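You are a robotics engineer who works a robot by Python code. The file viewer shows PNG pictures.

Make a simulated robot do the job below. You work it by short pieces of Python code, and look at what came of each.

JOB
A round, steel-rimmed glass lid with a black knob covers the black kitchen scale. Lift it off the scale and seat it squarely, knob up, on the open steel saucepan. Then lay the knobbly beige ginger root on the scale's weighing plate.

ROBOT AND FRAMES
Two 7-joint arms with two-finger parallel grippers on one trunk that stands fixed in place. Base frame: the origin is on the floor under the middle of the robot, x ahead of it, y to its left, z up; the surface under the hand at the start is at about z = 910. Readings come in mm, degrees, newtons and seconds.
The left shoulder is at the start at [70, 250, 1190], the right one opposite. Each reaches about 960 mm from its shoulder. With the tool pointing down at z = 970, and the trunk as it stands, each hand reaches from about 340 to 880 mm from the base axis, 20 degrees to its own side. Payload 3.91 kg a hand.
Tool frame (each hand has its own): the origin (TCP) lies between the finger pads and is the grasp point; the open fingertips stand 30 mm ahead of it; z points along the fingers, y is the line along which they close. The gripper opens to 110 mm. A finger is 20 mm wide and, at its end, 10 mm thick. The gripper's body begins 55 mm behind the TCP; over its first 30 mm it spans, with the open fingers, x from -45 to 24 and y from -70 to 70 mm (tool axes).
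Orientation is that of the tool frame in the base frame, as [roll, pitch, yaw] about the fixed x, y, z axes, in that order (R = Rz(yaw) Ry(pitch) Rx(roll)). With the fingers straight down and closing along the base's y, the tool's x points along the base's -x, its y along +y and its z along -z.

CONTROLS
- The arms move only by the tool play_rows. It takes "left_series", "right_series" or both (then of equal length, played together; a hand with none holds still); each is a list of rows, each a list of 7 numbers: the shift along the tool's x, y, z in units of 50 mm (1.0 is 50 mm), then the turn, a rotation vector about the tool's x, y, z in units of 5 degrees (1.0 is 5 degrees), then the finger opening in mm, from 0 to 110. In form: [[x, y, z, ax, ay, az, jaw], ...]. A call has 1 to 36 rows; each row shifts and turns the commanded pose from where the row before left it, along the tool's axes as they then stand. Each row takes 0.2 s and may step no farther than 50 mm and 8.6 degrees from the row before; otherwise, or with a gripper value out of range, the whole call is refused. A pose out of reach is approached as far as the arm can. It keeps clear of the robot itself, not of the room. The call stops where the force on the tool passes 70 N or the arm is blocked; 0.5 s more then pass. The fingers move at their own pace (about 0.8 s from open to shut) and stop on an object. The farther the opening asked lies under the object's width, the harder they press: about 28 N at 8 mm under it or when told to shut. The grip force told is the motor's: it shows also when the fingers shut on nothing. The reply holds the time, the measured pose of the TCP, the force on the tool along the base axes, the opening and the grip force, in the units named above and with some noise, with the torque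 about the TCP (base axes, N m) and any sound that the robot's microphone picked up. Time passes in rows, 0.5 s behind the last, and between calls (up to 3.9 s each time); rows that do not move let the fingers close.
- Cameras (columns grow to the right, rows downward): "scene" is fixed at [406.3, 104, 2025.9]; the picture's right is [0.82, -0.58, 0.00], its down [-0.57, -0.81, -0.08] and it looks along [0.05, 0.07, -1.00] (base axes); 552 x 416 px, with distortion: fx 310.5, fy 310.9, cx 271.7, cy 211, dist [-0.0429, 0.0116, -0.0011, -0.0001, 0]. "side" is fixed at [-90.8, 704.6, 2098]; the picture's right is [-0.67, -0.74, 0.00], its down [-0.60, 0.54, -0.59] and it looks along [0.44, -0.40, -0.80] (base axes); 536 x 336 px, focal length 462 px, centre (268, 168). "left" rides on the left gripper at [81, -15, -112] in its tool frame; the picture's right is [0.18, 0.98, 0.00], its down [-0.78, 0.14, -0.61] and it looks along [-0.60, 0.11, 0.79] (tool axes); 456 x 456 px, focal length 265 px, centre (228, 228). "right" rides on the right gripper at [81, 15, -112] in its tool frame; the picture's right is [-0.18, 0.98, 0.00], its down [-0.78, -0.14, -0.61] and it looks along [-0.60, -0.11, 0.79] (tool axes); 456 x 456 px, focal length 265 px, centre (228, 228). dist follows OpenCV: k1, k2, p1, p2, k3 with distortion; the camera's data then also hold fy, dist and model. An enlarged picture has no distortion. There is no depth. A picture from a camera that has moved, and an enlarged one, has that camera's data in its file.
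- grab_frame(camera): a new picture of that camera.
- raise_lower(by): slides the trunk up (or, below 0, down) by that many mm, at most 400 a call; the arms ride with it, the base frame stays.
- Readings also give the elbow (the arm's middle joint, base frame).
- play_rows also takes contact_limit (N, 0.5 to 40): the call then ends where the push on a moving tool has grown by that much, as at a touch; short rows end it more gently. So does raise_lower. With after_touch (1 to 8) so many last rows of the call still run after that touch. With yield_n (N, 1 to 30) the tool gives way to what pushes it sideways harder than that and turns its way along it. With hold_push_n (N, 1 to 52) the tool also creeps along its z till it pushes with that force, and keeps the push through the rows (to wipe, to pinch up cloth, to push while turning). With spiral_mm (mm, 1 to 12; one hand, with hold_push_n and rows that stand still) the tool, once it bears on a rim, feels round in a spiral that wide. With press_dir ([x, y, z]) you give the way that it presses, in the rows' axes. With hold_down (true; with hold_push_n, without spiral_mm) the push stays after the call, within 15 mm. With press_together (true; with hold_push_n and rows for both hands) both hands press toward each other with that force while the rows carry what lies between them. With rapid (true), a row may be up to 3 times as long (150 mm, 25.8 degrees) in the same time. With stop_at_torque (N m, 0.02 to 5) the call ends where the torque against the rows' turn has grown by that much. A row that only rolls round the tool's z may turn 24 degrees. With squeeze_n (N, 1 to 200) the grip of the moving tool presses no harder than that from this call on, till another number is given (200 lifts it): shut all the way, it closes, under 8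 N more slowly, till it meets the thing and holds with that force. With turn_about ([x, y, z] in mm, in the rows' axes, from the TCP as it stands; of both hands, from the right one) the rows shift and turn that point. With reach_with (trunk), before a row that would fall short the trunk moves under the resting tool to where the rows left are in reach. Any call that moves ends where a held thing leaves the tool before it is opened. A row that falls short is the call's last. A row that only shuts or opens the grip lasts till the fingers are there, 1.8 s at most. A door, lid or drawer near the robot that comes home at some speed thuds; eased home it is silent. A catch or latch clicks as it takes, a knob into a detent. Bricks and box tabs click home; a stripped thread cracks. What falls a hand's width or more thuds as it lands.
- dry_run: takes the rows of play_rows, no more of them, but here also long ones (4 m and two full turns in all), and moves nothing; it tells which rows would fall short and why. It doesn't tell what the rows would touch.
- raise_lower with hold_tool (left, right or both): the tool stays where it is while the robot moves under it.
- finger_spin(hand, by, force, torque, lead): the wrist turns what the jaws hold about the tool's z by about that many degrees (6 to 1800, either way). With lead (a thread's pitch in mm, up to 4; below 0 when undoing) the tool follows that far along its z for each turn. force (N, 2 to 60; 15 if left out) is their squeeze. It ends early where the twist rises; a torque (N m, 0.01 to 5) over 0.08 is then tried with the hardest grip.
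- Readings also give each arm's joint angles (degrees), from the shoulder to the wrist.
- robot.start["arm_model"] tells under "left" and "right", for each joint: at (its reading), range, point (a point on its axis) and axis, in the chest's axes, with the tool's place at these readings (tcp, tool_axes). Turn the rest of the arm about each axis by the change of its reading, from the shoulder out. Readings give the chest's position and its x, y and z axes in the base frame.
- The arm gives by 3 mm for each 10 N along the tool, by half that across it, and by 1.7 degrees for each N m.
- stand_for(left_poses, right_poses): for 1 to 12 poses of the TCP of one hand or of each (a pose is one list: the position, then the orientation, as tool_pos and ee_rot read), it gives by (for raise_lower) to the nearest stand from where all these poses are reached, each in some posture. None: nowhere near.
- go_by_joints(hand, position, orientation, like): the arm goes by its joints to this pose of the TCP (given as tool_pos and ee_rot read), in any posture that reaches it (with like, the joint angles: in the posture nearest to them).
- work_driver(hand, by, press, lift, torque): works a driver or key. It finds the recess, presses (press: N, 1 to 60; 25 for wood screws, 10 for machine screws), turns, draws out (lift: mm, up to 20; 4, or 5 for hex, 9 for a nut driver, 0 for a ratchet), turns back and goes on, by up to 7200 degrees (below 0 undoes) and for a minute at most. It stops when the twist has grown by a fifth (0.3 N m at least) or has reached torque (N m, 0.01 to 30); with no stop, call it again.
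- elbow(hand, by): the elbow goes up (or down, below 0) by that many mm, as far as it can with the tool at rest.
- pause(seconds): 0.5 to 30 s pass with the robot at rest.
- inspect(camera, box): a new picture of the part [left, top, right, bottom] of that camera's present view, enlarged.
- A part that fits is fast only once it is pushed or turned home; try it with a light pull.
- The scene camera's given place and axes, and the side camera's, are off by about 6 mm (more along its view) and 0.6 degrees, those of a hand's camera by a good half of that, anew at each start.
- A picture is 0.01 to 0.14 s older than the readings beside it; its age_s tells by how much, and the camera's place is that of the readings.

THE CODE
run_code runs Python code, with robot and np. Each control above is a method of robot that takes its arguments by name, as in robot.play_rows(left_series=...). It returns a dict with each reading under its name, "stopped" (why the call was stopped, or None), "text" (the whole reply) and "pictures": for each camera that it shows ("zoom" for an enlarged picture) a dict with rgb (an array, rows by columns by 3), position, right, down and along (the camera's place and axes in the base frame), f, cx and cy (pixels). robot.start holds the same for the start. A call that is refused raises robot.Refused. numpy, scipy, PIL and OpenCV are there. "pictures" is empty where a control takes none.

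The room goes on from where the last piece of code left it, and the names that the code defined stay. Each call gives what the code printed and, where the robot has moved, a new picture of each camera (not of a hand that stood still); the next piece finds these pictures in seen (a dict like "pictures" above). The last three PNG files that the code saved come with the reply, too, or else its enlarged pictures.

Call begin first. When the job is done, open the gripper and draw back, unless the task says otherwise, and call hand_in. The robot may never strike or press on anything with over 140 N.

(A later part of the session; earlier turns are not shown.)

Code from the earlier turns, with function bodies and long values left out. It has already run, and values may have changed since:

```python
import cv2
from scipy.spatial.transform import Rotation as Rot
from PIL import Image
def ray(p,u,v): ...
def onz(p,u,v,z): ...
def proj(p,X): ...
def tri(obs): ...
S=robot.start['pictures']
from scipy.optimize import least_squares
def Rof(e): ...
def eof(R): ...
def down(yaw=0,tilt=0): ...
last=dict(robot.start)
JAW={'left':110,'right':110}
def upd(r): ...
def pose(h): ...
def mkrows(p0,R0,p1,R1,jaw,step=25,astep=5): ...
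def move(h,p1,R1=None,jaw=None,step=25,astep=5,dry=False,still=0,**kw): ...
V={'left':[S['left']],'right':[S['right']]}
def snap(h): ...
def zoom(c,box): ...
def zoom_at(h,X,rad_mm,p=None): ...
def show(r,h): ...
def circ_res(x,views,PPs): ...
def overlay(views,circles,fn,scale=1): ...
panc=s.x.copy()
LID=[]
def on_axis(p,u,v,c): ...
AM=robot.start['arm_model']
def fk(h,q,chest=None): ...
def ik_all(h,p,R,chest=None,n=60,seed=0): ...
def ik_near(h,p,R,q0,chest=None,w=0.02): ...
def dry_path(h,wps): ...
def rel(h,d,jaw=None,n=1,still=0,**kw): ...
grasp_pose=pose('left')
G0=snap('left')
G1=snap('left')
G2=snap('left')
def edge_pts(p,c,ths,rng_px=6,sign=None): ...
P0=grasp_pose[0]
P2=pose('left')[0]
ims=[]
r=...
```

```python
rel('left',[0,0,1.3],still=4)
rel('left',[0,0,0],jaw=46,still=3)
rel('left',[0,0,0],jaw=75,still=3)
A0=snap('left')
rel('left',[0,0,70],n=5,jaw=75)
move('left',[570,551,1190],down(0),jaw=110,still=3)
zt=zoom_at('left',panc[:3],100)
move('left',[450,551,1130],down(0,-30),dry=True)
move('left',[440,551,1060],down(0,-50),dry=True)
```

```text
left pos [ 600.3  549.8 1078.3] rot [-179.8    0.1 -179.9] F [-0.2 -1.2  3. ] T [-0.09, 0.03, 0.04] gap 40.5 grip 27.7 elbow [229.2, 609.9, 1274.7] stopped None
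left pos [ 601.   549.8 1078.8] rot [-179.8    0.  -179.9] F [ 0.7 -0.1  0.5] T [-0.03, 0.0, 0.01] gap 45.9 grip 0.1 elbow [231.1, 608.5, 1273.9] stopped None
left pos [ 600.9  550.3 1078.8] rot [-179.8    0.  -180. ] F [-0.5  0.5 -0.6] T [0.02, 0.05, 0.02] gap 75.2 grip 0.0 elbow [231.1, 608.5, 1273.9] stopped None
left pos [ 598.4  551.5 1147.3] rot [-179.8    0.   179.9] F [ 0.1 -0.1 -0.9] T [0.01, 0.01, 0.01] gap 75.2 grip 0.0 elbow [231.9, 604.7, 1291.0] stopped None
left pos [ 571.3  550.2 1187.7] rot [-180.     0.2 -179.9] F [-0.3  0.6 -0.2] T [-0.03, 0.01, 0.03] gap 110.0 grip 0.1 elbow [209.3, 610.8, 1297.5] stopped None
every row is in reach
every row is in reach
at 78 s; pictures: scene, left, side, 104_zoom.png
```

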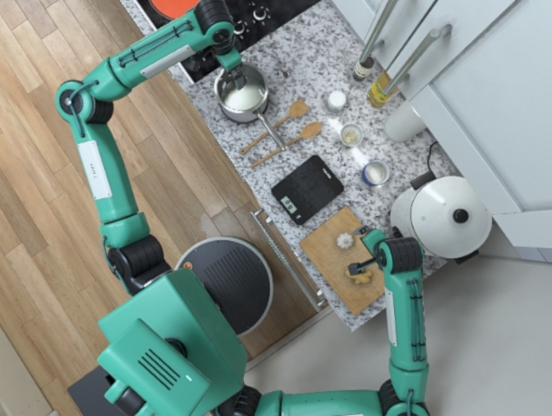

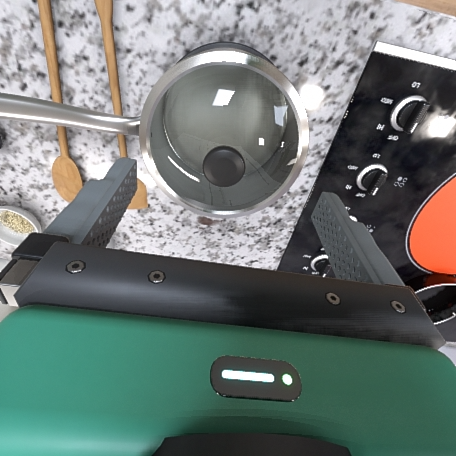

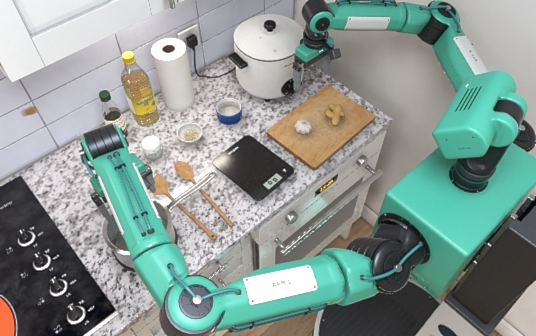

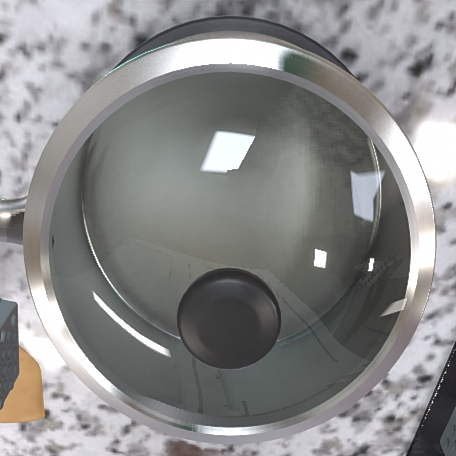

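```python
move('left',[470,555,1150],down(0,-25))
move('left',[430,560,1045],down(0,-50),step=15,still=2)
p=snap('left')
zs1=zoom_at('left',[600,551,1015],105,p)
uv=proj(p,[[511,551,1020],[600,462,1020],[600,640,1020]]);print(uv)
zs2=zoom('left',[uv[1,0]-30,uv[1,1]-45,uv[1,0]+50,uv[1,1]+35])
zs3=zoom('left',[uv[2,0]-50,uv[2,1]-45,uv[2,0]+30,uv[2,1]+35])
```

```text
left pos [ 469.7  555.6 1150.1] rot [ 179.9   24.8 -179.9] F [ 0.1  0.4 -0.3] T [0.02, 0.02, 0.0] gap 110.0 grip 0.1 elbow [61.4, 649.9, 1171.4] stopped None
left pos [ 430.9  562.4 1046.4] rot [179.6  50.  179.5] F [-0.2 -0.8 -0.9] T [-0.02, -0.01, 0.02] gap 110.0 grip 0.1 elbow [-59.4, 592.7, 1032.4] stopped None
[[207.6 193.3]
 [126.1 193.8]
 [278.9 216. ]]
at 82 s; pictures: scene, left, side, 111_zoom.png, 112_zoom.png, 113_zoom.png
```

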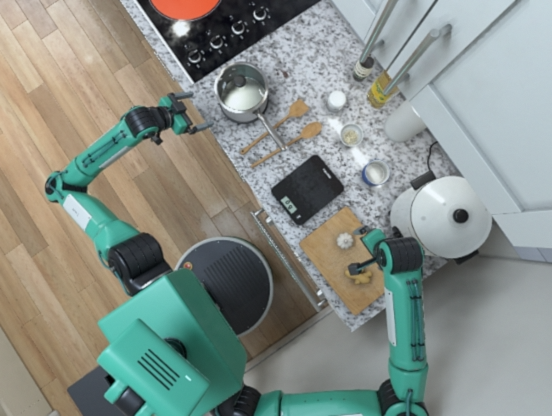

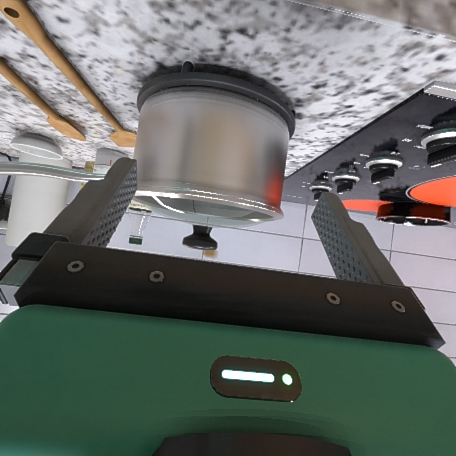

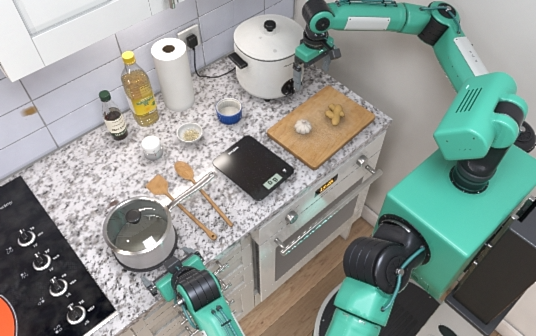

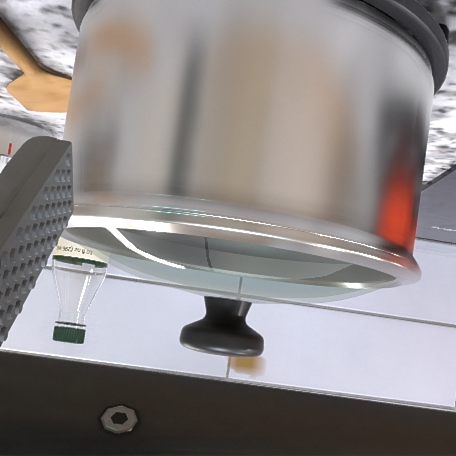

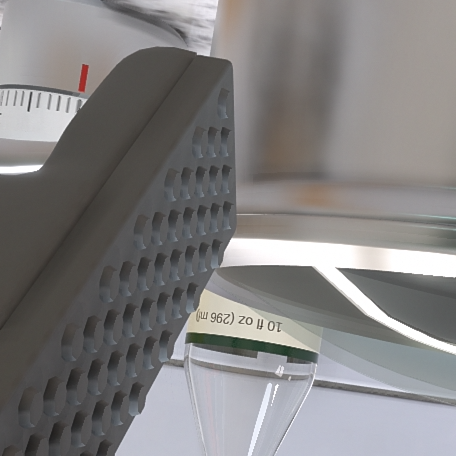

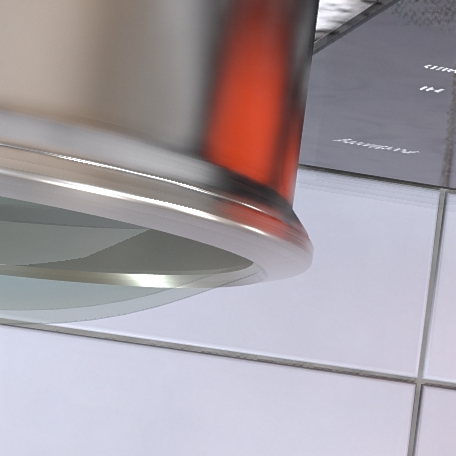

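```python
move('left',[420,543,1018],down(0,-50),step=10,still=2)
p=snap('left')
uv=proj(p,[[511,551,1020],[600,462,1020],[600,640,1020]]);print(uv,p['position'])
za=zoom('left',[uv[1,0]-20,uv[1,1]-40,uv[1,0]+60,uv[1,1]+40])
zb=zoom('left',[uv[2,0]-60,uv[2,1]-45,uv[2,0]+20,uv[2,1]+35])
zc=zoom('left',[uv[0,0]-95,uv[0,1]-110,uv[0,0]+95,uv[0,1]+80])
zd2=zoom('side',[95,185,185,275])
im=np.hstack([np.rot90(z['rgb'],2) for z in (zb,zc,za)])
Image.fromarray(cv2.resize(np.ascontiguousarray(im).astype(np.uint8),None,fx=1.3,fy=1.3,interpolation=cv2.INTER_CUBIC)).save('seat.png')
Image.fromarray(zd2['rgb'].astype(np.uint8)).save('seat_side.png')
```

```text
left pos [ 421.5  540.9 1014.7] rot [-179.8   50.1 -179.9] F [-0.4  0.2 -1. ] T [-0.02, -0.02, -0.03] gap 110.0 grip 0.0 elbow [-75.8, 584.1, 1022.3] stopped None
[[227.7 233.4]
 [143.6 223.2]
 [290.5 244. ]] [ 282.8  525.6 1025.3]
at 84 s; pictures: scene, left, side, seat.png, seat_side.png
```

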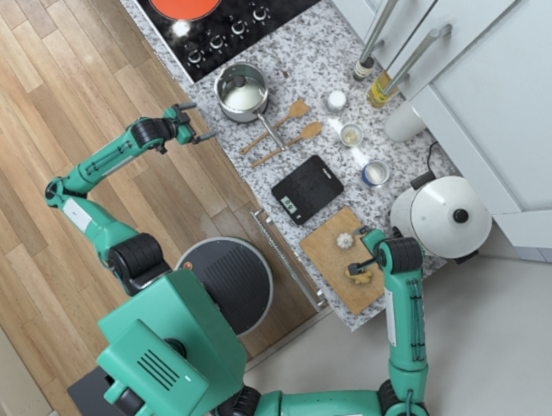

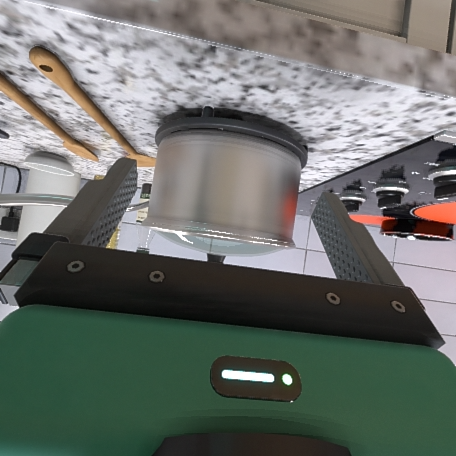

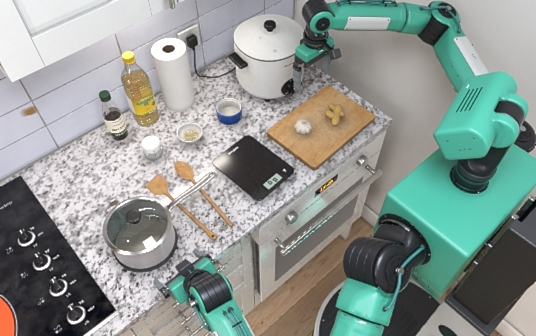

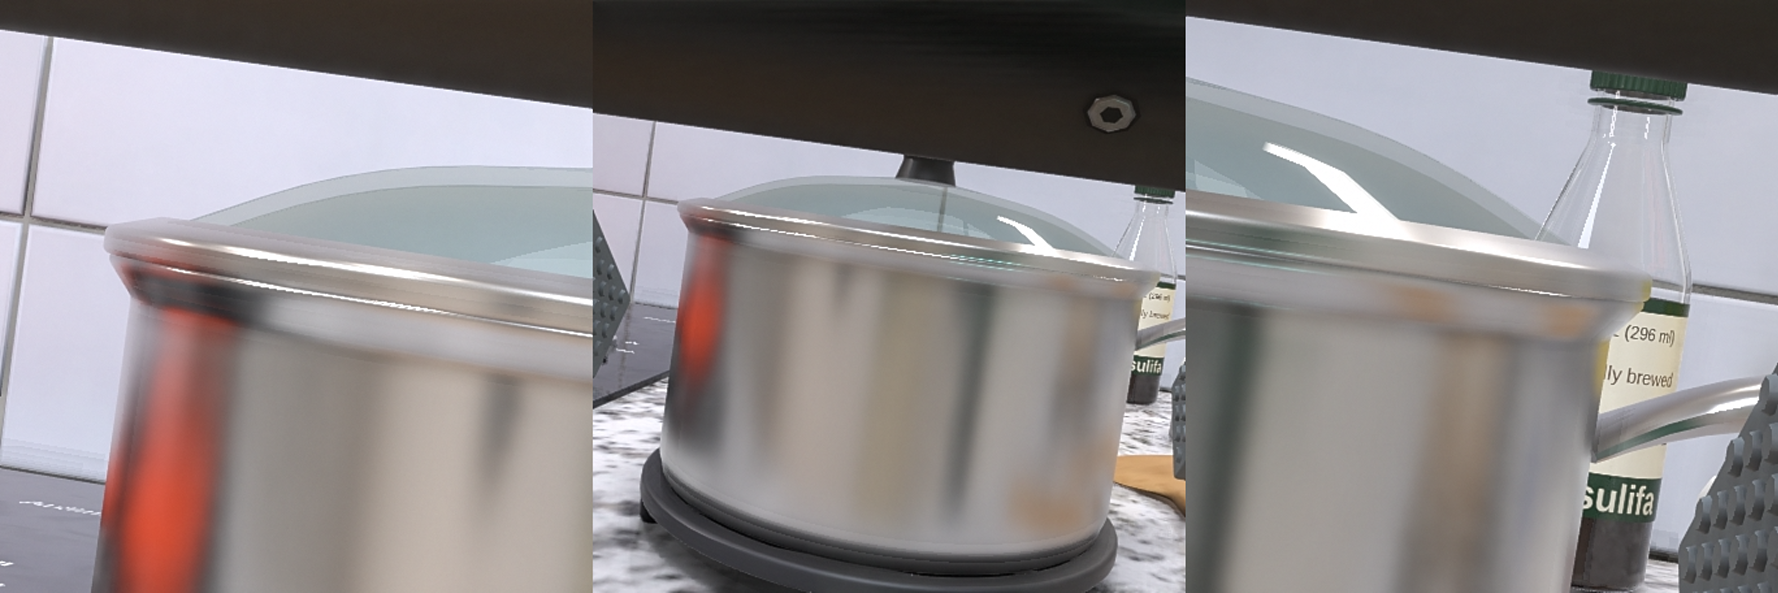

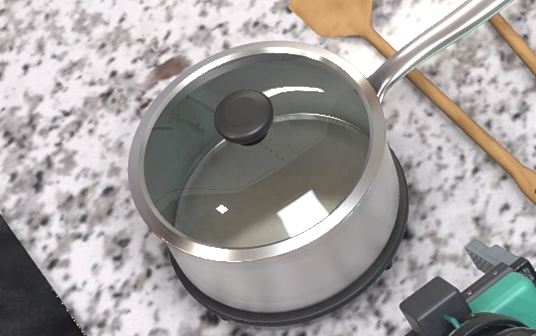

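```python
move('left',[440,545,1150],down(0,-30),step=20)
move('left',[480,490,1220],down(0),step=20)
print(last['left_joint angles'])
sc=robot.grab_frame(camera='scene')['pictures']['scene']
print('counter edge',onz(sc,352,332,910),onz(sc,440,266,910),onz(sc,215,150,910))
print('floor/wall',onz(sc,250,372,0),onz(sc,330,312,0))
def swivel_sols(h,p,R,cz,j3s):
    lo,hi=np.array(AM[h]['range']).T
    q=np.array([100,30,-90,95,100,-85,60.])
    for j3 in j3s:
        idx=[0,1,3,4,5,6]
        def f(x):
            qq=q.copy();qq[idx]=x;qq[2]=j3
            P,Rq,_=fk(h,qq,[4.3,1.4,cz]);return np.r_[P-p,200*Rot.from_matrix(R.T@Rq).as_rotvec()]
        s=least_squares(f,np.clip(q[idx],lo[idx]+1,hi[idx]-1),bounds=(lo[idx],hi[idx]));q[idx]=s.x;q[2]=j3
        print('    ',q,fk(h,q,[4.3,1.4,cz])[2][3],'err',round(float(np.linalg.norm(s.fun)),1))
for cz in (1190,1350,1490):
    print(cz);swivel_sols('right',np.array([565,-190,965]),down(0),cz,[-140,-125,-110,-90,-60,-40,-25,-10])
z=zoom('right',[80,30,200,150])
```

```text
left pos [ 441.5  545.1 1152. ] rot [180.   29.9 179.8] F [-0.2  0.3 -0.5] T [-0.02, -0.01, 0.04] gap 110.0 grip 0.2 elbow [36.3, 644.3, 1136.6] stopped None
left pos [ 479.3  491.3 1220.9] rot [ 179.8    0.  -180. ] F [ 0.2  0.9 -0.2] T [-0.01, 0.02, -0.01] gap 110.0 grip 0.0 elbow [161.5, 630.1, 1277.8] stopped None
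[137.7, 74.4, -112.4, 101.3, 106.7, -110.8, 27.5]
counter edge [ 444.6 -333.7  910. ] [ 840.6 -332.3  910. ] [418.3 482.9 910. ]
floor/wall [-200.4 -518.5    0. ] [ 434.5 -505.9    0. ]
1190
     [ 122.1   28.8 -140.   105.2  113.5  -53.9   56. ] [ 380.3 -431.6 1366.8] err 0.0
     [ 112.1   36.5 -125.   105.2  102.8  -65.5   60.4] [ 381.1 -474.9 1304.5] err 0.0
     [ 101.2   40.9 -110.   105.2   95.   -75.7   62.1] [ 379.7 -498.1 1244.6] err 0.0
     [ 85.9  42.9 -90.  105.2  86.4 -88.1  62.3] [ 375.5 -508.1 1168.5] err 0.0
     [  63.3   38.3  -60.   105.2   72.5 -106.9   58.8] [ 364.4 -484.4 1053.2] err 0.0
     [  48.8   32.   -40.   106.8   61.  -115.    51.7] [ 340.6 -451.1  974.1] err 18.4
     [  37.9   26.6  -25.   109.9   51.8 -115.    42.6] [ 306.4 -421.6  916.3] err 51.9
     [  28.2   14.8  -10.   112.7   35.3 -115.    27. ] [ 270.2 -349.   857.9] err 86.0
1350
     [ 102.5   26.4 -140.    98.    97.9  -45.1   63.2] [ 428.4 -416.7 1414.3] err 0.0
     [  93.3   33.8 -125.    98.    88.   -56.8   64. ] [ 411.5 -459.1 1358.3] err 0.0
     [  82.9   38.1 -110.    98.    80.4  -66.9   62.8] [ 392.7 -482.5 1303.5] err 0.0
     [ 68.5  40.1 -90.   98.   71.5 -78.8  59.7] [ 366.3 -492.8 1233.4] err 0.0
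     [ 47.   35.5 -60.   98.   56.7 -95.7  51.5] [ 322.2 -468.7 1128.9] err 0.0
     [  34.4   26.4  -40.    98.    42.5 -107.4   41.5] [ 288.2 -416.7 1058.7] err 0.0
     [  26.9   15.6  -25.    98.1   26.9 -115.    29.2] [ 261.3 -349.7 1012.9] err 1.0
     [  20.6    1.8  -10.    99.2    6.3 -115.    11.8] [ 229.  -259.5  983. ] err 17.3
1490
     [  85.5   21.6 -140.    83.6   91.4  -38.2   63.3] [ 444.  -385.8 1445.4] err 0.0
     [  77.6   28.2 -125.    83.6   81.1  -48.7   62.3] [ 419.2 -424.9 1401.7] err 0.0
     [  68.6   32.2 -110.    83.6   72.8  -57.8   59.6] [ 391.7 -447.8 1357. ] err 0.0
     [ 55.9  34.1 -90.   83.6  62.8 -68.6  54.7] [ 353.3 -458.2 1298.4] err 0.0
     [ 37.1  29.8 -60.   83.6  46.5 -83.2  44.1] [ 292.3 -434.2 1212.7] err 0.0
     [ 26.3  21.6 -40.   83.6  32.6 -91.9  33.6] [ 250.4 -385.8 1159.6] err 0.0
     [ 20.1  12.4 -25.   83.6  19.3 -97.1  22.9] [ 222.1 -327.8 1128.1] err 0.0
     [ 16.5   0.8 -10.   83.6   3.7 -99.7  10. ] [ 202.3 -252.6 1112.4] err 0.0
at 88 s; pictures: scene, left, side, 125_zoom.png
```

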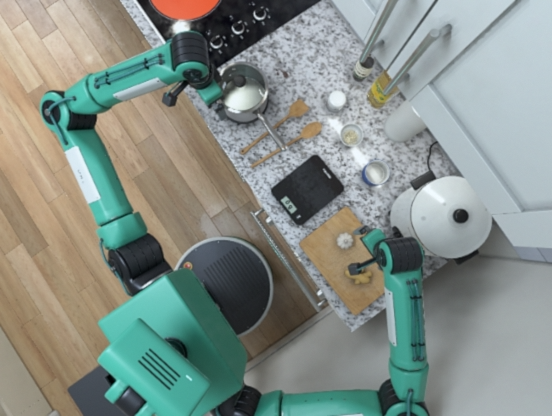

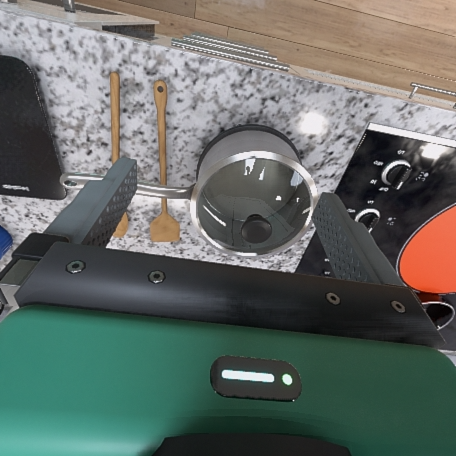

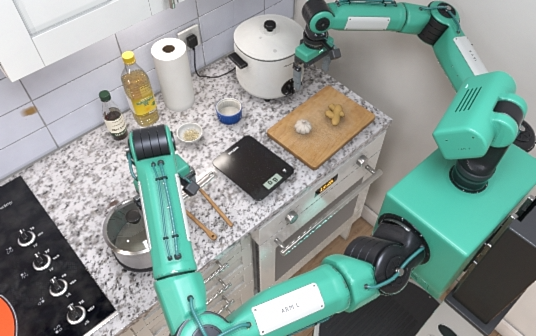

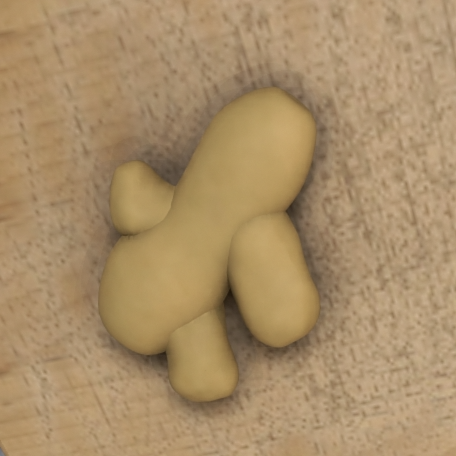

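```python
zg0=z
move('right',[620,30,1130],down(0),step=20,still=2)
print(last['right_joint angles'])
SC=[snap('right')]
move('left',[440,470,1220],down(0),step=20)
for cz in (1190,1340,1490):
    print(cz);swivel_sols('right',np.array([615,30,1130]),down(0),cz,[-110,-90,-60,-40,-25,-10])
```

```text
right pos [ 620.2   29.4 1131. ] rot [179.7   0.  179.9] F [-0.6  0.5 -0.1] T [0.03, -0.03, 0.0] gap 109.9 grip 0.0 elbow [458.9, -302.5, 1267.0] stopped None
[101.4, 10.6, -86.1, 77.3, 99.6, -97.9, 67.7]
left pos [ 441.5  468.8 1218.6] rot [-179.9    0.   179.9] F [0.4 0.3 0.2] T [0.02, -0.01, 0.02] gap 110.0 grip 0.0 elbow [142.3, 635.6, 1262.0] stopped None
1190
     [ 116.6    8.  -110.    77.3  119.5  -81.8   62.4] [ 429.1 -287.6 1363.2] err 0.0
     [103.4  10.4 -90.   77.3 102.4 -95.2  67.5] [ 456.  -302.6 1282.3] err 0.0
     [  83.5    6.   -60.    78.3   76.7 -115.    67.4] [ 468.  -274.8 1155.4] err 7.0
     [  69.7    2.3  -40.    83.4   60.2 -115.    60.7] [ 450.4 -253.9 1066. ] err 62.5
     [  60.9   -6.5  -25.    83.8   40.8 -115.    48.4] [ 425.  -196.6 1013.5] err 101.8
     [  54.3  -23.   -10.    83.3    1.4 -115.    24.3] [379.4 -91.  992.7] err 120.6
1340
     [ 101.7    8.9 -110.    80.6  104.9  -74.4   67.6] [ 461.  -293.5 1414.5] err 0.0
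     [ 87.8  11.3 -90.   80.6  88.  -89.2  69.3] [ 465.6 -309.1 1325.7] err 0.0
     [  67.4    5.8  -60.    80.6   61.4 -111.1   63.3] [ 442.6 -273.6 1196. ] err 0.0
     [  54.1   -1.   -40.    82.8   40.8 -115.    51.4] [ 402.7 -230.4 1118.7] err 34.0
     [  44.8  -12.3  -25.    83.7   15.  -115.    35.3] [ 356.8 -156.9 1077.2] err 60.1
     [  40.9  -23.   -10.    83.3   -5.6 -115.    18.8] [ 325.1  -91.  1076.2] err 67.9
1490
     [  85.5    7.3 -110.    74.8   91.1  -69.    68. ] [ 467.1 -282.9 1452.4] err 0.0
     [ 72.6   9.6 -90.   74.8  74.2 -82.8  66.2] [ 449.4 -297.4 1371.8] err 0.0
     [  53.6    4.5  -60.    74.8   47.3 -101.2   55.9] [ 398.  -264.6 1261.4] err 0.0
     [  42.7   -4.7  -40.    74.8   24.6 -110.3   43. ] [ 350.9 -204.9 1208.8] err 0.0
     [  36.5  -14.4  -25.    74.8    4.4 -113.4   30.1] [ 313.6 -142.9 1191.4] err 0.0
     [  34.   -23.   -10.    74.1  -10.7 -112.8   17.5] [ 291.2  -91.  1197.2] err 15.4
at 91 s; pictures: scene, right, left, side
```

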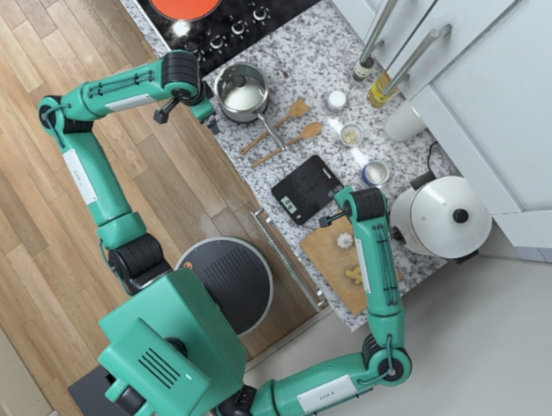

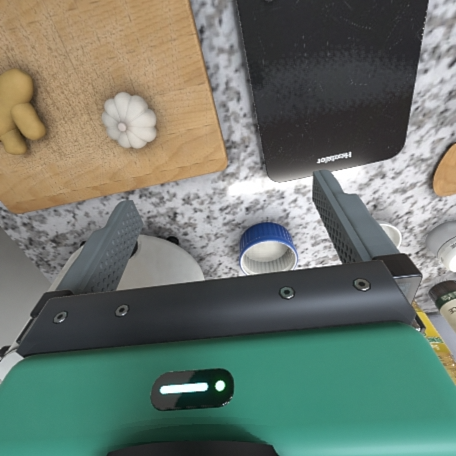

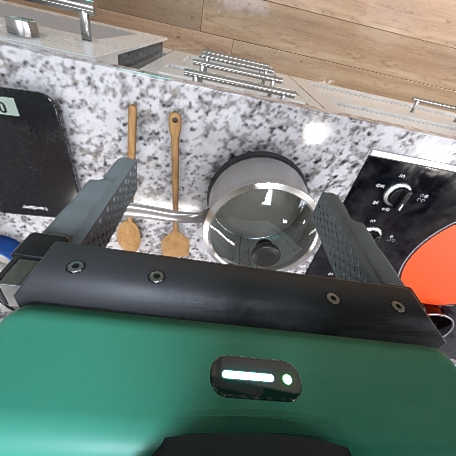

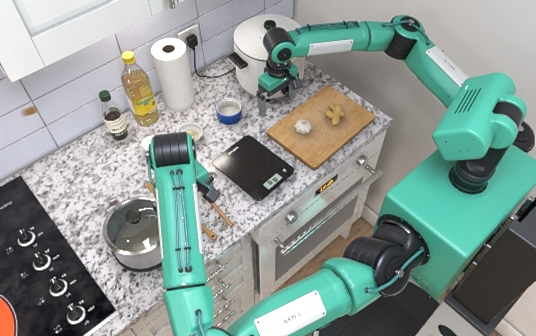

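```python
for i in range(2):
    r=upd(robot.raise_lower(by=145,hold_tool='both'));show(r,'right');show(r,'left');print(r['chest position'],r['right_joint angles'],r['left_joint angles'])
    if r['stopped']: break
```

```text
right pos [ 620.5   31.  1129.5] rot [-179.9    0.   180. ] F [ 0.3 -0.3  0.7] T [-0.02, 0.02, -0.02] gap 109.9 grip 0.0 elbow [462.6, -311.4, 1339.4] stopped None
left pos [ 441.9  468.6 1217.2] rot [-179.9   -0.2 -180. ] F [0.1 0.4 0.1] T [0.01, 0.01, 0.0] gap 110.0 grip 0.2 elbow [119.2, 646.7, 1358.7] stopped None
[3.8, 1.7, 1332.9] [91.2, 11.5, -93.3, 80.7, 91.6, -87.0, 69.1] [129.1, 84.9, -118.6, 117.7, 97.7, -97.6, 32.5]
right pos [ 620.3   30.7 1129.4] rot [-179.9    0.   180. ] F [ 0.3 -0.2  0.1] T [0.01, -0.04, -0.01] gap 109.9 grip 0.1 elbow [460.9, -296.5, 1408.4] stopped None
left pos [ 441.9  468.9 1217.1] rot [-179.8   -0.2 -180. ] F [-0.1  0.7  0.1] T [-0.01, 0.01, -0.01] gap 110.0 grip 0.2 elbow [124.5, 646.1, 1493.1] stopped None
[5.2, 4.0, 1480.7] [79.9, 9.7, -99.5, 75.7, 82.9, -76.7, 67.7] [114.6, 84.7, -127.5, 117.9, 85.9, -77.4, 33.0]
at 96 s; pictures: scene, side
```

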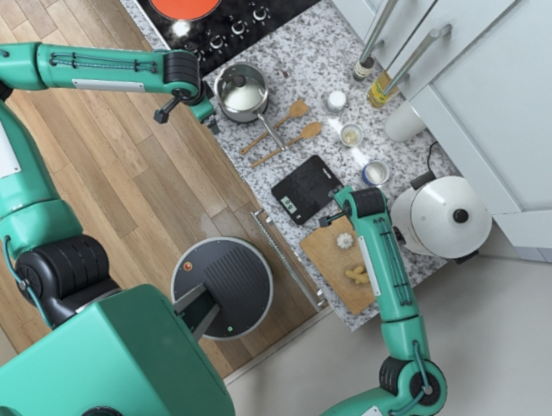

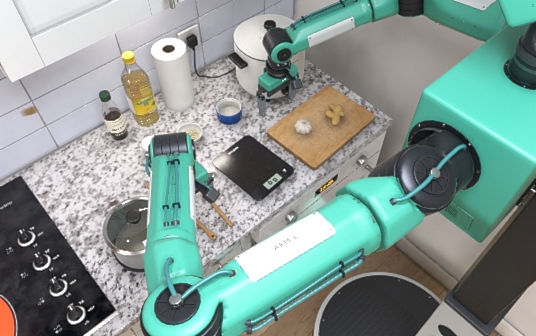

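```python
move('right',[590,50,1090],down(0),step=15)
r=upd(robot.elbow(hand='right',by=-240));show(r,'right');print(r['right_joint angles'])
SC.append(snap('right'))
```

```text
right pos [ 588.7   48.8 1090. ] rot [-179.9    0.1  180. ] F [0.  0.1 0.2] T [0.04, 0.03, 0.02] gap 109.9 grip 0.0 elbow [457.7, -286.8, 1384.6] stopped None
right pos [ 588.1   49.6 1091.3] rot [180.   -0.1 180. ] F [-0.1  0.   0.6] T [0.0, 0.01, -0.01] gap 109.9 grip 0.1 elbow [311.2, -173.4, 1168.6] stopped None
    right hand out of reach, approached as far as the arm can: row 1
[35.1, -9.5, -35.0, 77.5, 13.8, -111.0, 39.1]
at 99 s; pictures: scene, right, side
```

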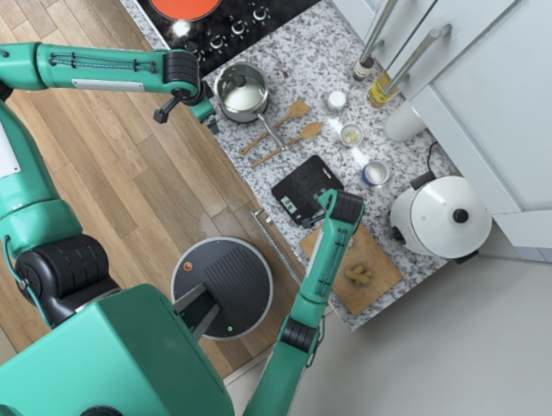

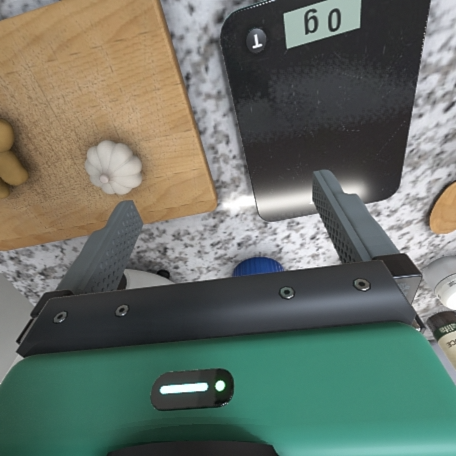

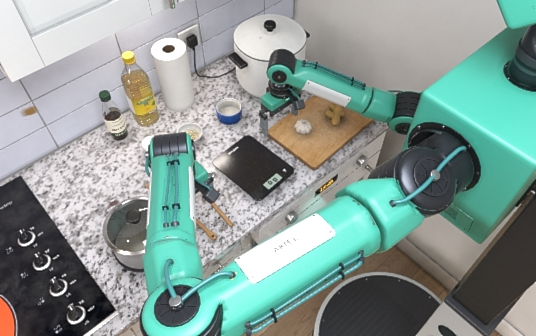

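```python
def rmove(p,R,leg=50,**kw):
    p0,R0=pose('right');p=np.array(p,float)
    rv=Rot.from_matrix(R0.T@R).as_rotvec()
    n=int(max(1,np.ceil(np.linalg.norm(p-p0)/leg),np.ceil(np.degrees(np.linalg.norm(rv))/20)))
    for i in range(1,n+1):
        r=move('right',p0+(p-p0)*i/n,R0@Rot.from_rotvec(rv*i/n).as_matrix(),step=15,still=(2 if i==n else 0),**kw)
        if r['stopped'] or r['right_elbow'][1]<-385 or 'short' in r['text']:
            raise RuntimeError('halt')
    return r
GI=[zg0]
rmove([545,-100,1070],down(0))
GI.append(zoom_at('right',[575,-195,945],70))
rmove([545,-180,1060],down(0))
GI.append(zoom_at('right',[575,-195,945],70))
print(last['right_joint angles'])
```

```text
right pos [ 578.3   12.1 1084.7] rot [180.    0.1 180. ] F [-0.3  0.1 -0.2] T [-0.01, 0.0, -0.02] gap 109.9 grip 0.0 elbow [293.8, -204.4, 1150.7] stopped None
right pos [ 567.   -26.6 1080.7] rot [180.    0.1 180. ] F [ 0.4 -0.1  0.1] T [0.0, -0.03, 0.02] gap 109.9 grip 0.0 elbow [285.0, -227.1, 1142.5] stopped None
right pos [ 555.4  -61.1 1075.1] rot [180.    0.1 180. ] F [-0.6  0.5 -0.1] T [-0.02, 0.03, -0.02] gap 109.9 grip 0.1 elbow [265.5, -255.0, 1129.5] stopped None
right pos [ 545.  -100.9 1072.2] rot [180.   0. 180.] F [ 0.2 -0.2 -0.5] T [0.06, 0.0, 0.02] gap 109.9 grip 0.1 elbow [249.4, -280.7, 1121.0] stopped None
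right pos [ 545.3 -138.2 1064.8] rot [ 180.     0.  -179.9] F [-0.1 -0.4  0.3] T [-0.02, 0.05, 0.0] gap 109.9 grip 0.0 elbow [241.7, -305.7, 1122.4] stopped None
right pos [ 545.  -183.6 1061.2] rot [-179.9    0.   180. ] F [ 0.  -0.2  0.4] T [-0.02, 0.02, -0.02] gap 109.9 grip 0.0 elbow [231.1, -337.1, 1121.7] stopped None
[21.5, 13.6, -23.3, 99.6, 22.2, -113.2, 27.1]
at 106 s; pictures: scene, right, side, 143_zoom.png, 147_zoom.png
```

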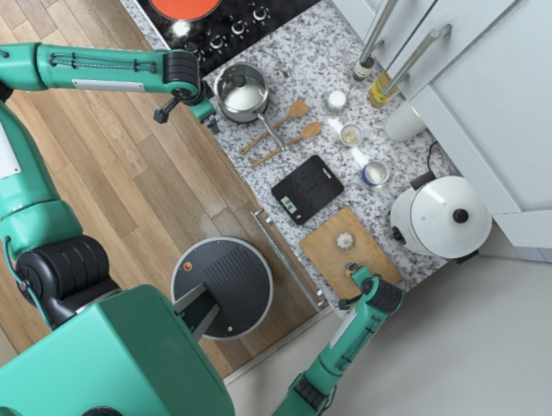

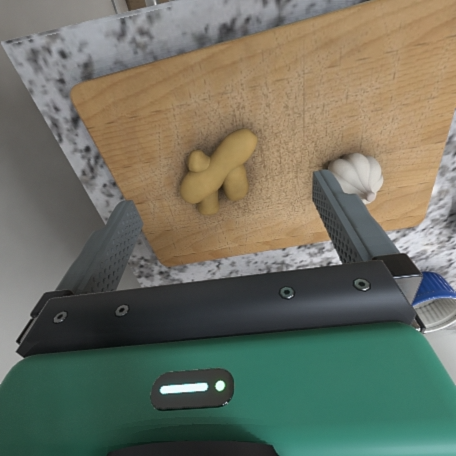

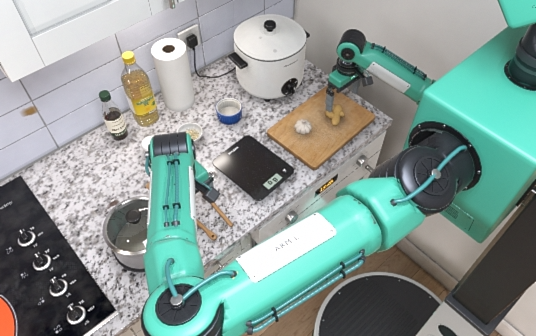

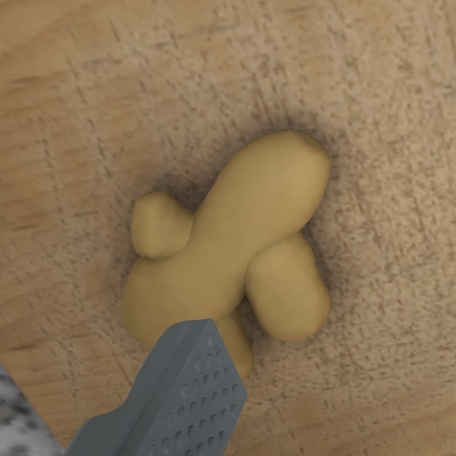

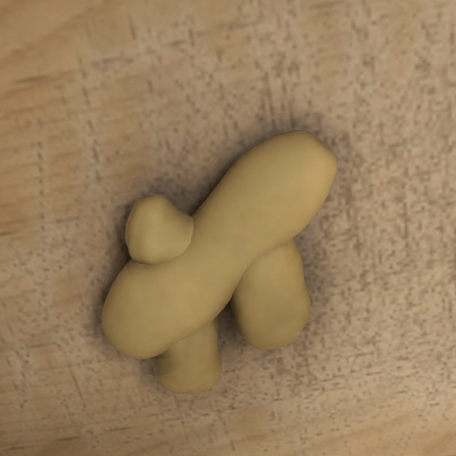

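```python
rmove([600,-170,1065],down(0))
GI.append(zoom_at('right',[575,-195,945],70))
def match_tri(p1,p2,zguess,region,maxerr=1.5):
    g=[cv2.cvtColor(p['rgb'].astype(np.uint8),cv2.COLOR_RGB2GRAY) for p in (p1,p2)]
    xs=np.arange(region[0],region[1],0.5);ys=np.arange(region[2],region[3],0.5)
    X,Y=np.meshgrid(xs,ys,indexing='ij');res=[]
    for z in zguess:
        W=[]
        for p,gi in zip((p1,p2),g):
            uv=proj(p,np.stack([X.ravel(),Y.ravel(),np.full(X.size,z)],1)).reshape(*X.shape,2).astype(np.float32)
            w=cv2.remap(gi.astype(np.float32),uv[...,0],uv[...,1],cv2.INTER_LINEAR)
            W.append(cv2.GaussianBlur(w,(0,0),1)-cv2.GaussianBlur(w,(0,0),6))
        c=cv2.matchTemplate(W[0],W[1][6:-6,6:-6],cv2.TM_CCOEFF_NORMED)
        k=np.unravel_index(c.argmax(),c.shape)
        res.append((z,round(float(c[6,6]),2),round(float(c.max()),2),(k[0]-6)/2,(k[1]-6)/2))
    return res
for t in match_tri(GI[1],GI[3],range(918,940,2),[540,600,-150,-125]): print(t)
def rect(p,z,c,half=70,s=3):
    xs=np.arange(-half,half,1/s)
    X,Y=np.meshgrid(c[0]+xs,c[1]+xs,indexing='ij')
    uv=proj(p,np.stack([X.ravel(),Y.ravel(),np.full(X.size,z)],1)).reshape(*X.shape,2).astype(np.float32)
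    im=cv2.remap(p['rgb'].astype(np.uint8),uv[...,0],uv[...,1],cv2.INTER_LINEAR)
    for k in range(-half+10,half,20):
        i=int((k+half)*s)
        im[i,::4]=(0,0,255);im[::4,i]=(0,0,255)
        cv2.putText(im,str(int(c[0]+k)),(0,i-2),0,0.4,(255,255,255));cv2.putText(im,str(int(c[1]+k)),(i-15,10),0,0.4,(255,255,255))
    return im
ims=[rect(p,942,[580,-200]) for p in GI]
Image.fromarray(np.vstack([np.hstack(ims[:2]),np.hstack(ims[2:])])).save('g.png')
```

```text
right pos [ 573.2 -177.5 1061.3] rot [-179.9    0.   180. ] F [ 0.3 -1.  -0.3] T [0.02, -0.02, 0.01] gap 109.9 grip 0.1 elbow [254.7, -328.6, 1134.5] stopped None
right pos [ 599.6 -168.6 1065.3] rot [-179.9    0.1  180. ] F [ 0.4  0.3 -0.7] T [0.01, -0.01, -0.03] gap 109.9 grip 0.0 elbow [273.4, -312.7, 1138.7] stopped None
(918, 0.11, 0.27, np.float64(2.0), np.float64(-3.0))
(920, 0.12, 0.54, np.float64(1.5), np.float64(-3.0))
(922, 0.12, 0.77, np.float64(1.5), np.float64(-3.0))
(924, 0.09, 0.78, np.float64(1.0), np.float64(-3.0))
(926, 0.07, 0.72, np.float64(0.5), np.float64(-2.5))
(928, 0.12, 0.68, np.float64(0.0), np.float64(-1.5))
(930, 0.26, 0.65, np.float64(-0.5), np.float64(-1.0))
(932, 0.36, 0.62, np.float64(-1.0), np.float64(-0.5))
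(934, 0.3, 0.61, np.float64(-1.5), np.float64(0.0))
(936, 0.12, 0.61, np.float64(-1.5), np.float64(0.5))
(938, -0.04, 0.61, np.float64(-2.0), np.float64(1.0))
at 108 s; pictures: scene, right, side, g.png
```

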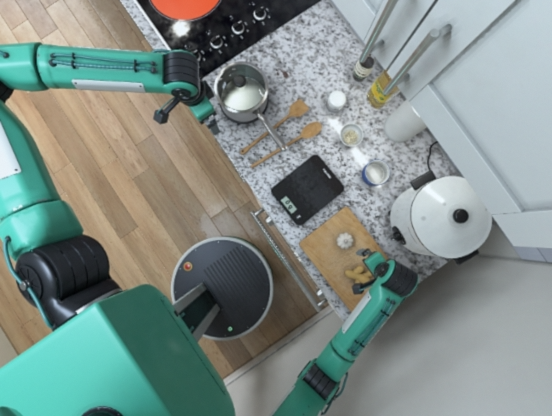

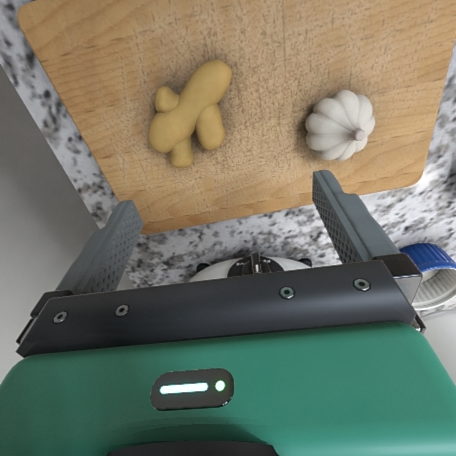

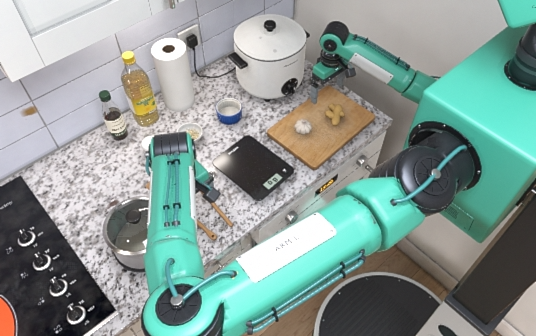

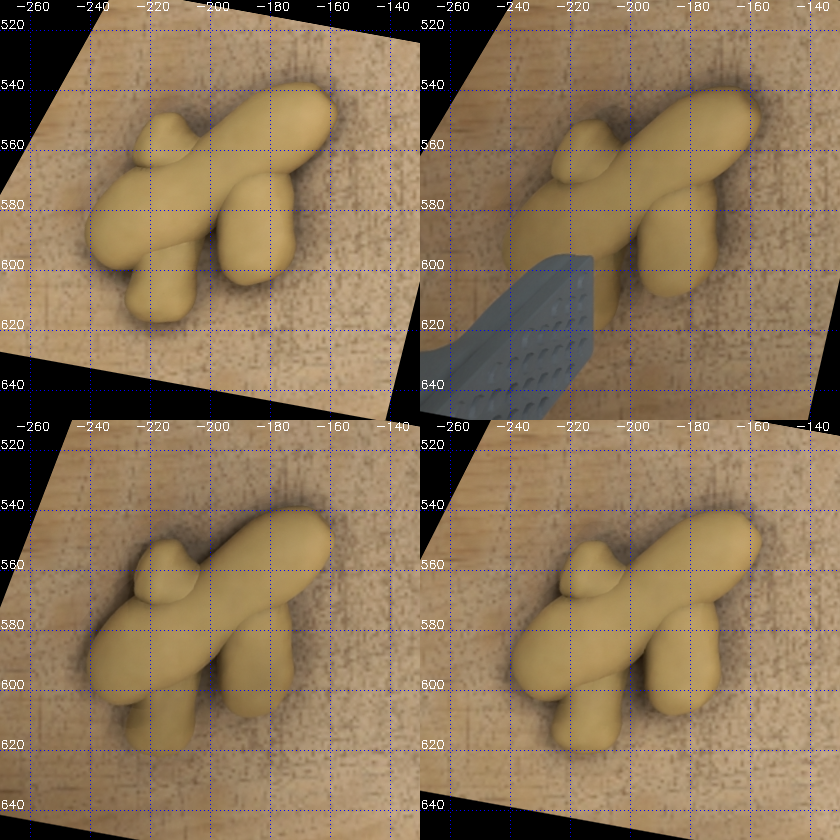

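```python
Tb,e=tri([(SC[1],257,40),(V['right'][1] if False else SC[0],268,-5)]) if False else (None,None)
print('T left cam',tri([(LID[0],15,66),(V['left'][[i for i,p in enumerate(V['left']) if abs(p['position'][0]-LID[1]['position'][0])<1 and abs(p['position'][1]-LID[1]['position'][1])<1][0]],167,30),(LID[2],77,2)]))
for z in (925,930,935): print(z,'T',onz(SC[1],257,40,z),'display',onz(SC[1],287,49,z),onz(SC[1],360,28,z),'far corners',onz(SC[1],259,223,z),onz(SC[1],398,196,z))
Image.fromarray(rect(SC[1],930,[600,150],half=130,s=2)).save('sc.png')
JAW['right']=96
rmove([587,-205,1040],down(0))
rmove([587,-205,1000],down(0))
p=snap('right')
P,R=pose('right');g=last['right_finger_gap']/2
z=zoom('right',[90,50,350,310])
tips=np.array([P+R@np.array([x,y,30]) for x in(-10,10) for y in(-g,g)])
im=cv2.resize(z['rgb'].astype(np.uint8),None,fx=2,fy=2)
for u,v in proj(z,tips): cv2.circle(im,(int(2*u),int(2*v)),3,(255,0,0),-1)
t2=tips.copy();t2[:,2]=942
for u,v in proj(z,t2): cv2.circle(im,(int(2*u),int(2*v)),3,(0,0,255),-1)
Image.fromarray(im).save('k.png')
```

```text
T left cam (array([517. ,  91.5, 933.5]), [0.2, 0.6, 0.8])
925 T [525.7  86.1 925. ] display [536.8 111.  925. ] [533.1 171.7 925. ] far corners [720.5  66.4 925. ] [710.1 236.5 925. ]
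930 T [525.4  85.7 930. ] display [536.3 110.2 930. ] [532.6 169.8 930. ] far corners [716.7  66.4 930. ] [706.5 233.4 930. ]
935 T [525.2  85.3 935. ] display [535.8 109.3 935. ] [532.2 167.8 935. ] far corners [712.9  66.3 935. ] [702.9 230.3 935. ]
right pos [ 585.7 -204.5 1041.8] rot [ 179.7   -0.5 -180. ] F [ 0.5  0.1 -0.1] T [0.03, 0.02, 0.01] gap 96.0 grip 0.0 elbow [251.4, -338.4, 1134.4] stopped None
right pos [ 588.6 -203.3  998.2] rot [-179.9   -0.1 -180. ] F [-0.4  0.   0.3] T [-0.01, 0.04, 0.0] gap 96.0 grip 0.0 elbow [247.3, -335.4, 1128.1] stopped None
at 110 s; pictures: scene, right, side, sc.png, k.png
```

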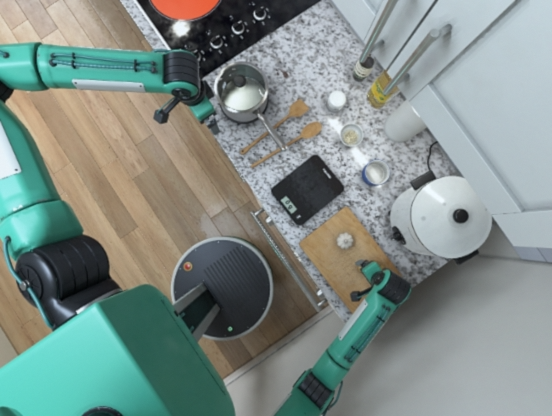

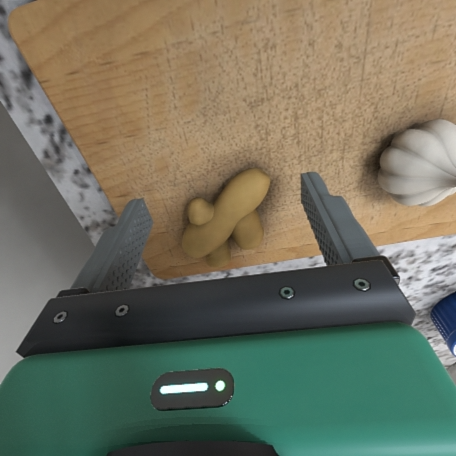

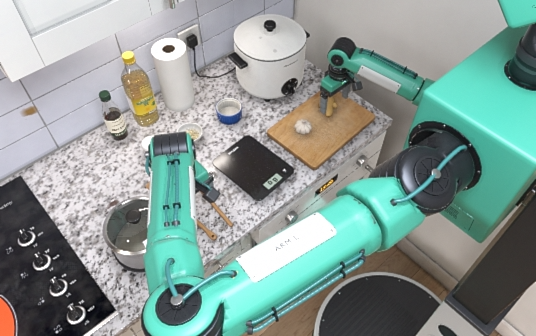

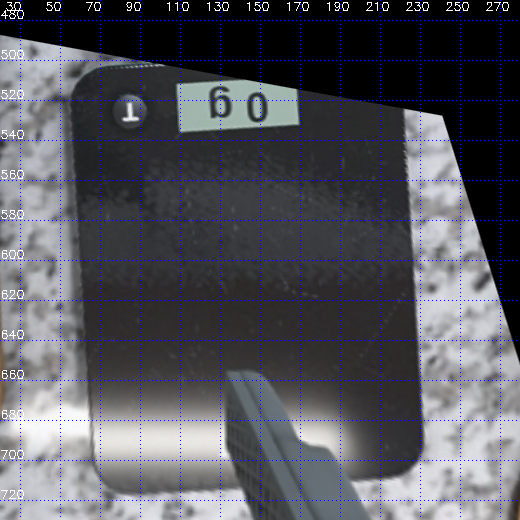

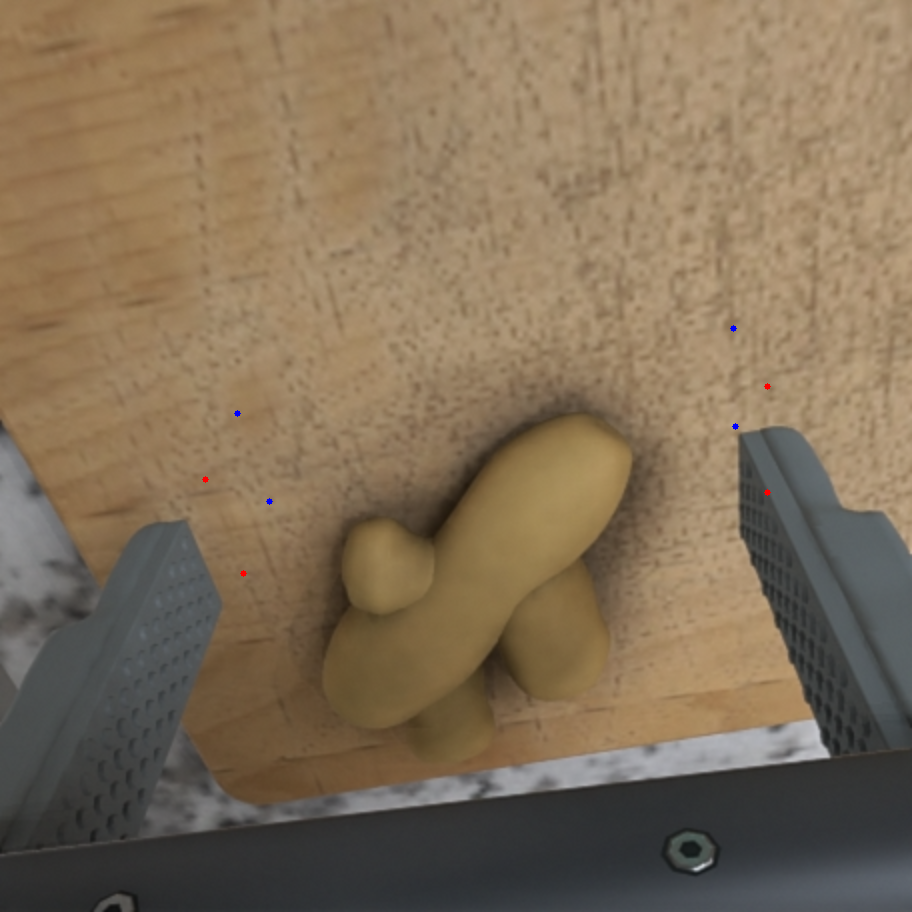

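```python
r=upd(robot.pause(seconds=1));show(r,'right')
p2=snap('right')
print(p['position'],p2['position'],p2['along'])
zs_=zoom('side',[290,70,380,160])
Image.fromarray(zs_['rgb'].astype(np.uint8)).save('side_now.png')
ims=[rect(q,942,[595,-195],half=110,s=2) for q in (V['right'][-3],p2)]
Image.fromarray(np.hstack(ims)).save('g.png')
s0=cv2.resize(S['side']['rgb'].astype(np.uint8)[70:160,290:380],None,fx=4,fy=4,interpolation=cv2.INTER_CUBIC)
s1=cv2.resize(robot.grab_frame(camera='side')['pictures']['side']['rgb'].astype(np.uint8)[70:160,290:380],None,fx=4,fy=4,interpolation=cv2.INTER_CUBIC)
Image.fromarray(np.hstack([s0,s1])).save('cmp.png')
```

```text
right pos [ 588.3 -203.4  998.4] rot [-179.9   -0.1 -180. ] F [-0.5  0.6 -0.2] T [0.0, 0.01, -0.03] gap 96.0 grip 0.1 elbow [247.3, -335.4, 1128.1] stopped None
[ 509.  -189.3 1111.1] [ 508.8 -189.4 1111.3] [ 0.6 -0.1 -0.8]
at 111 s; pictures: scene, side, side_now.png, g.png, cmp.png
```

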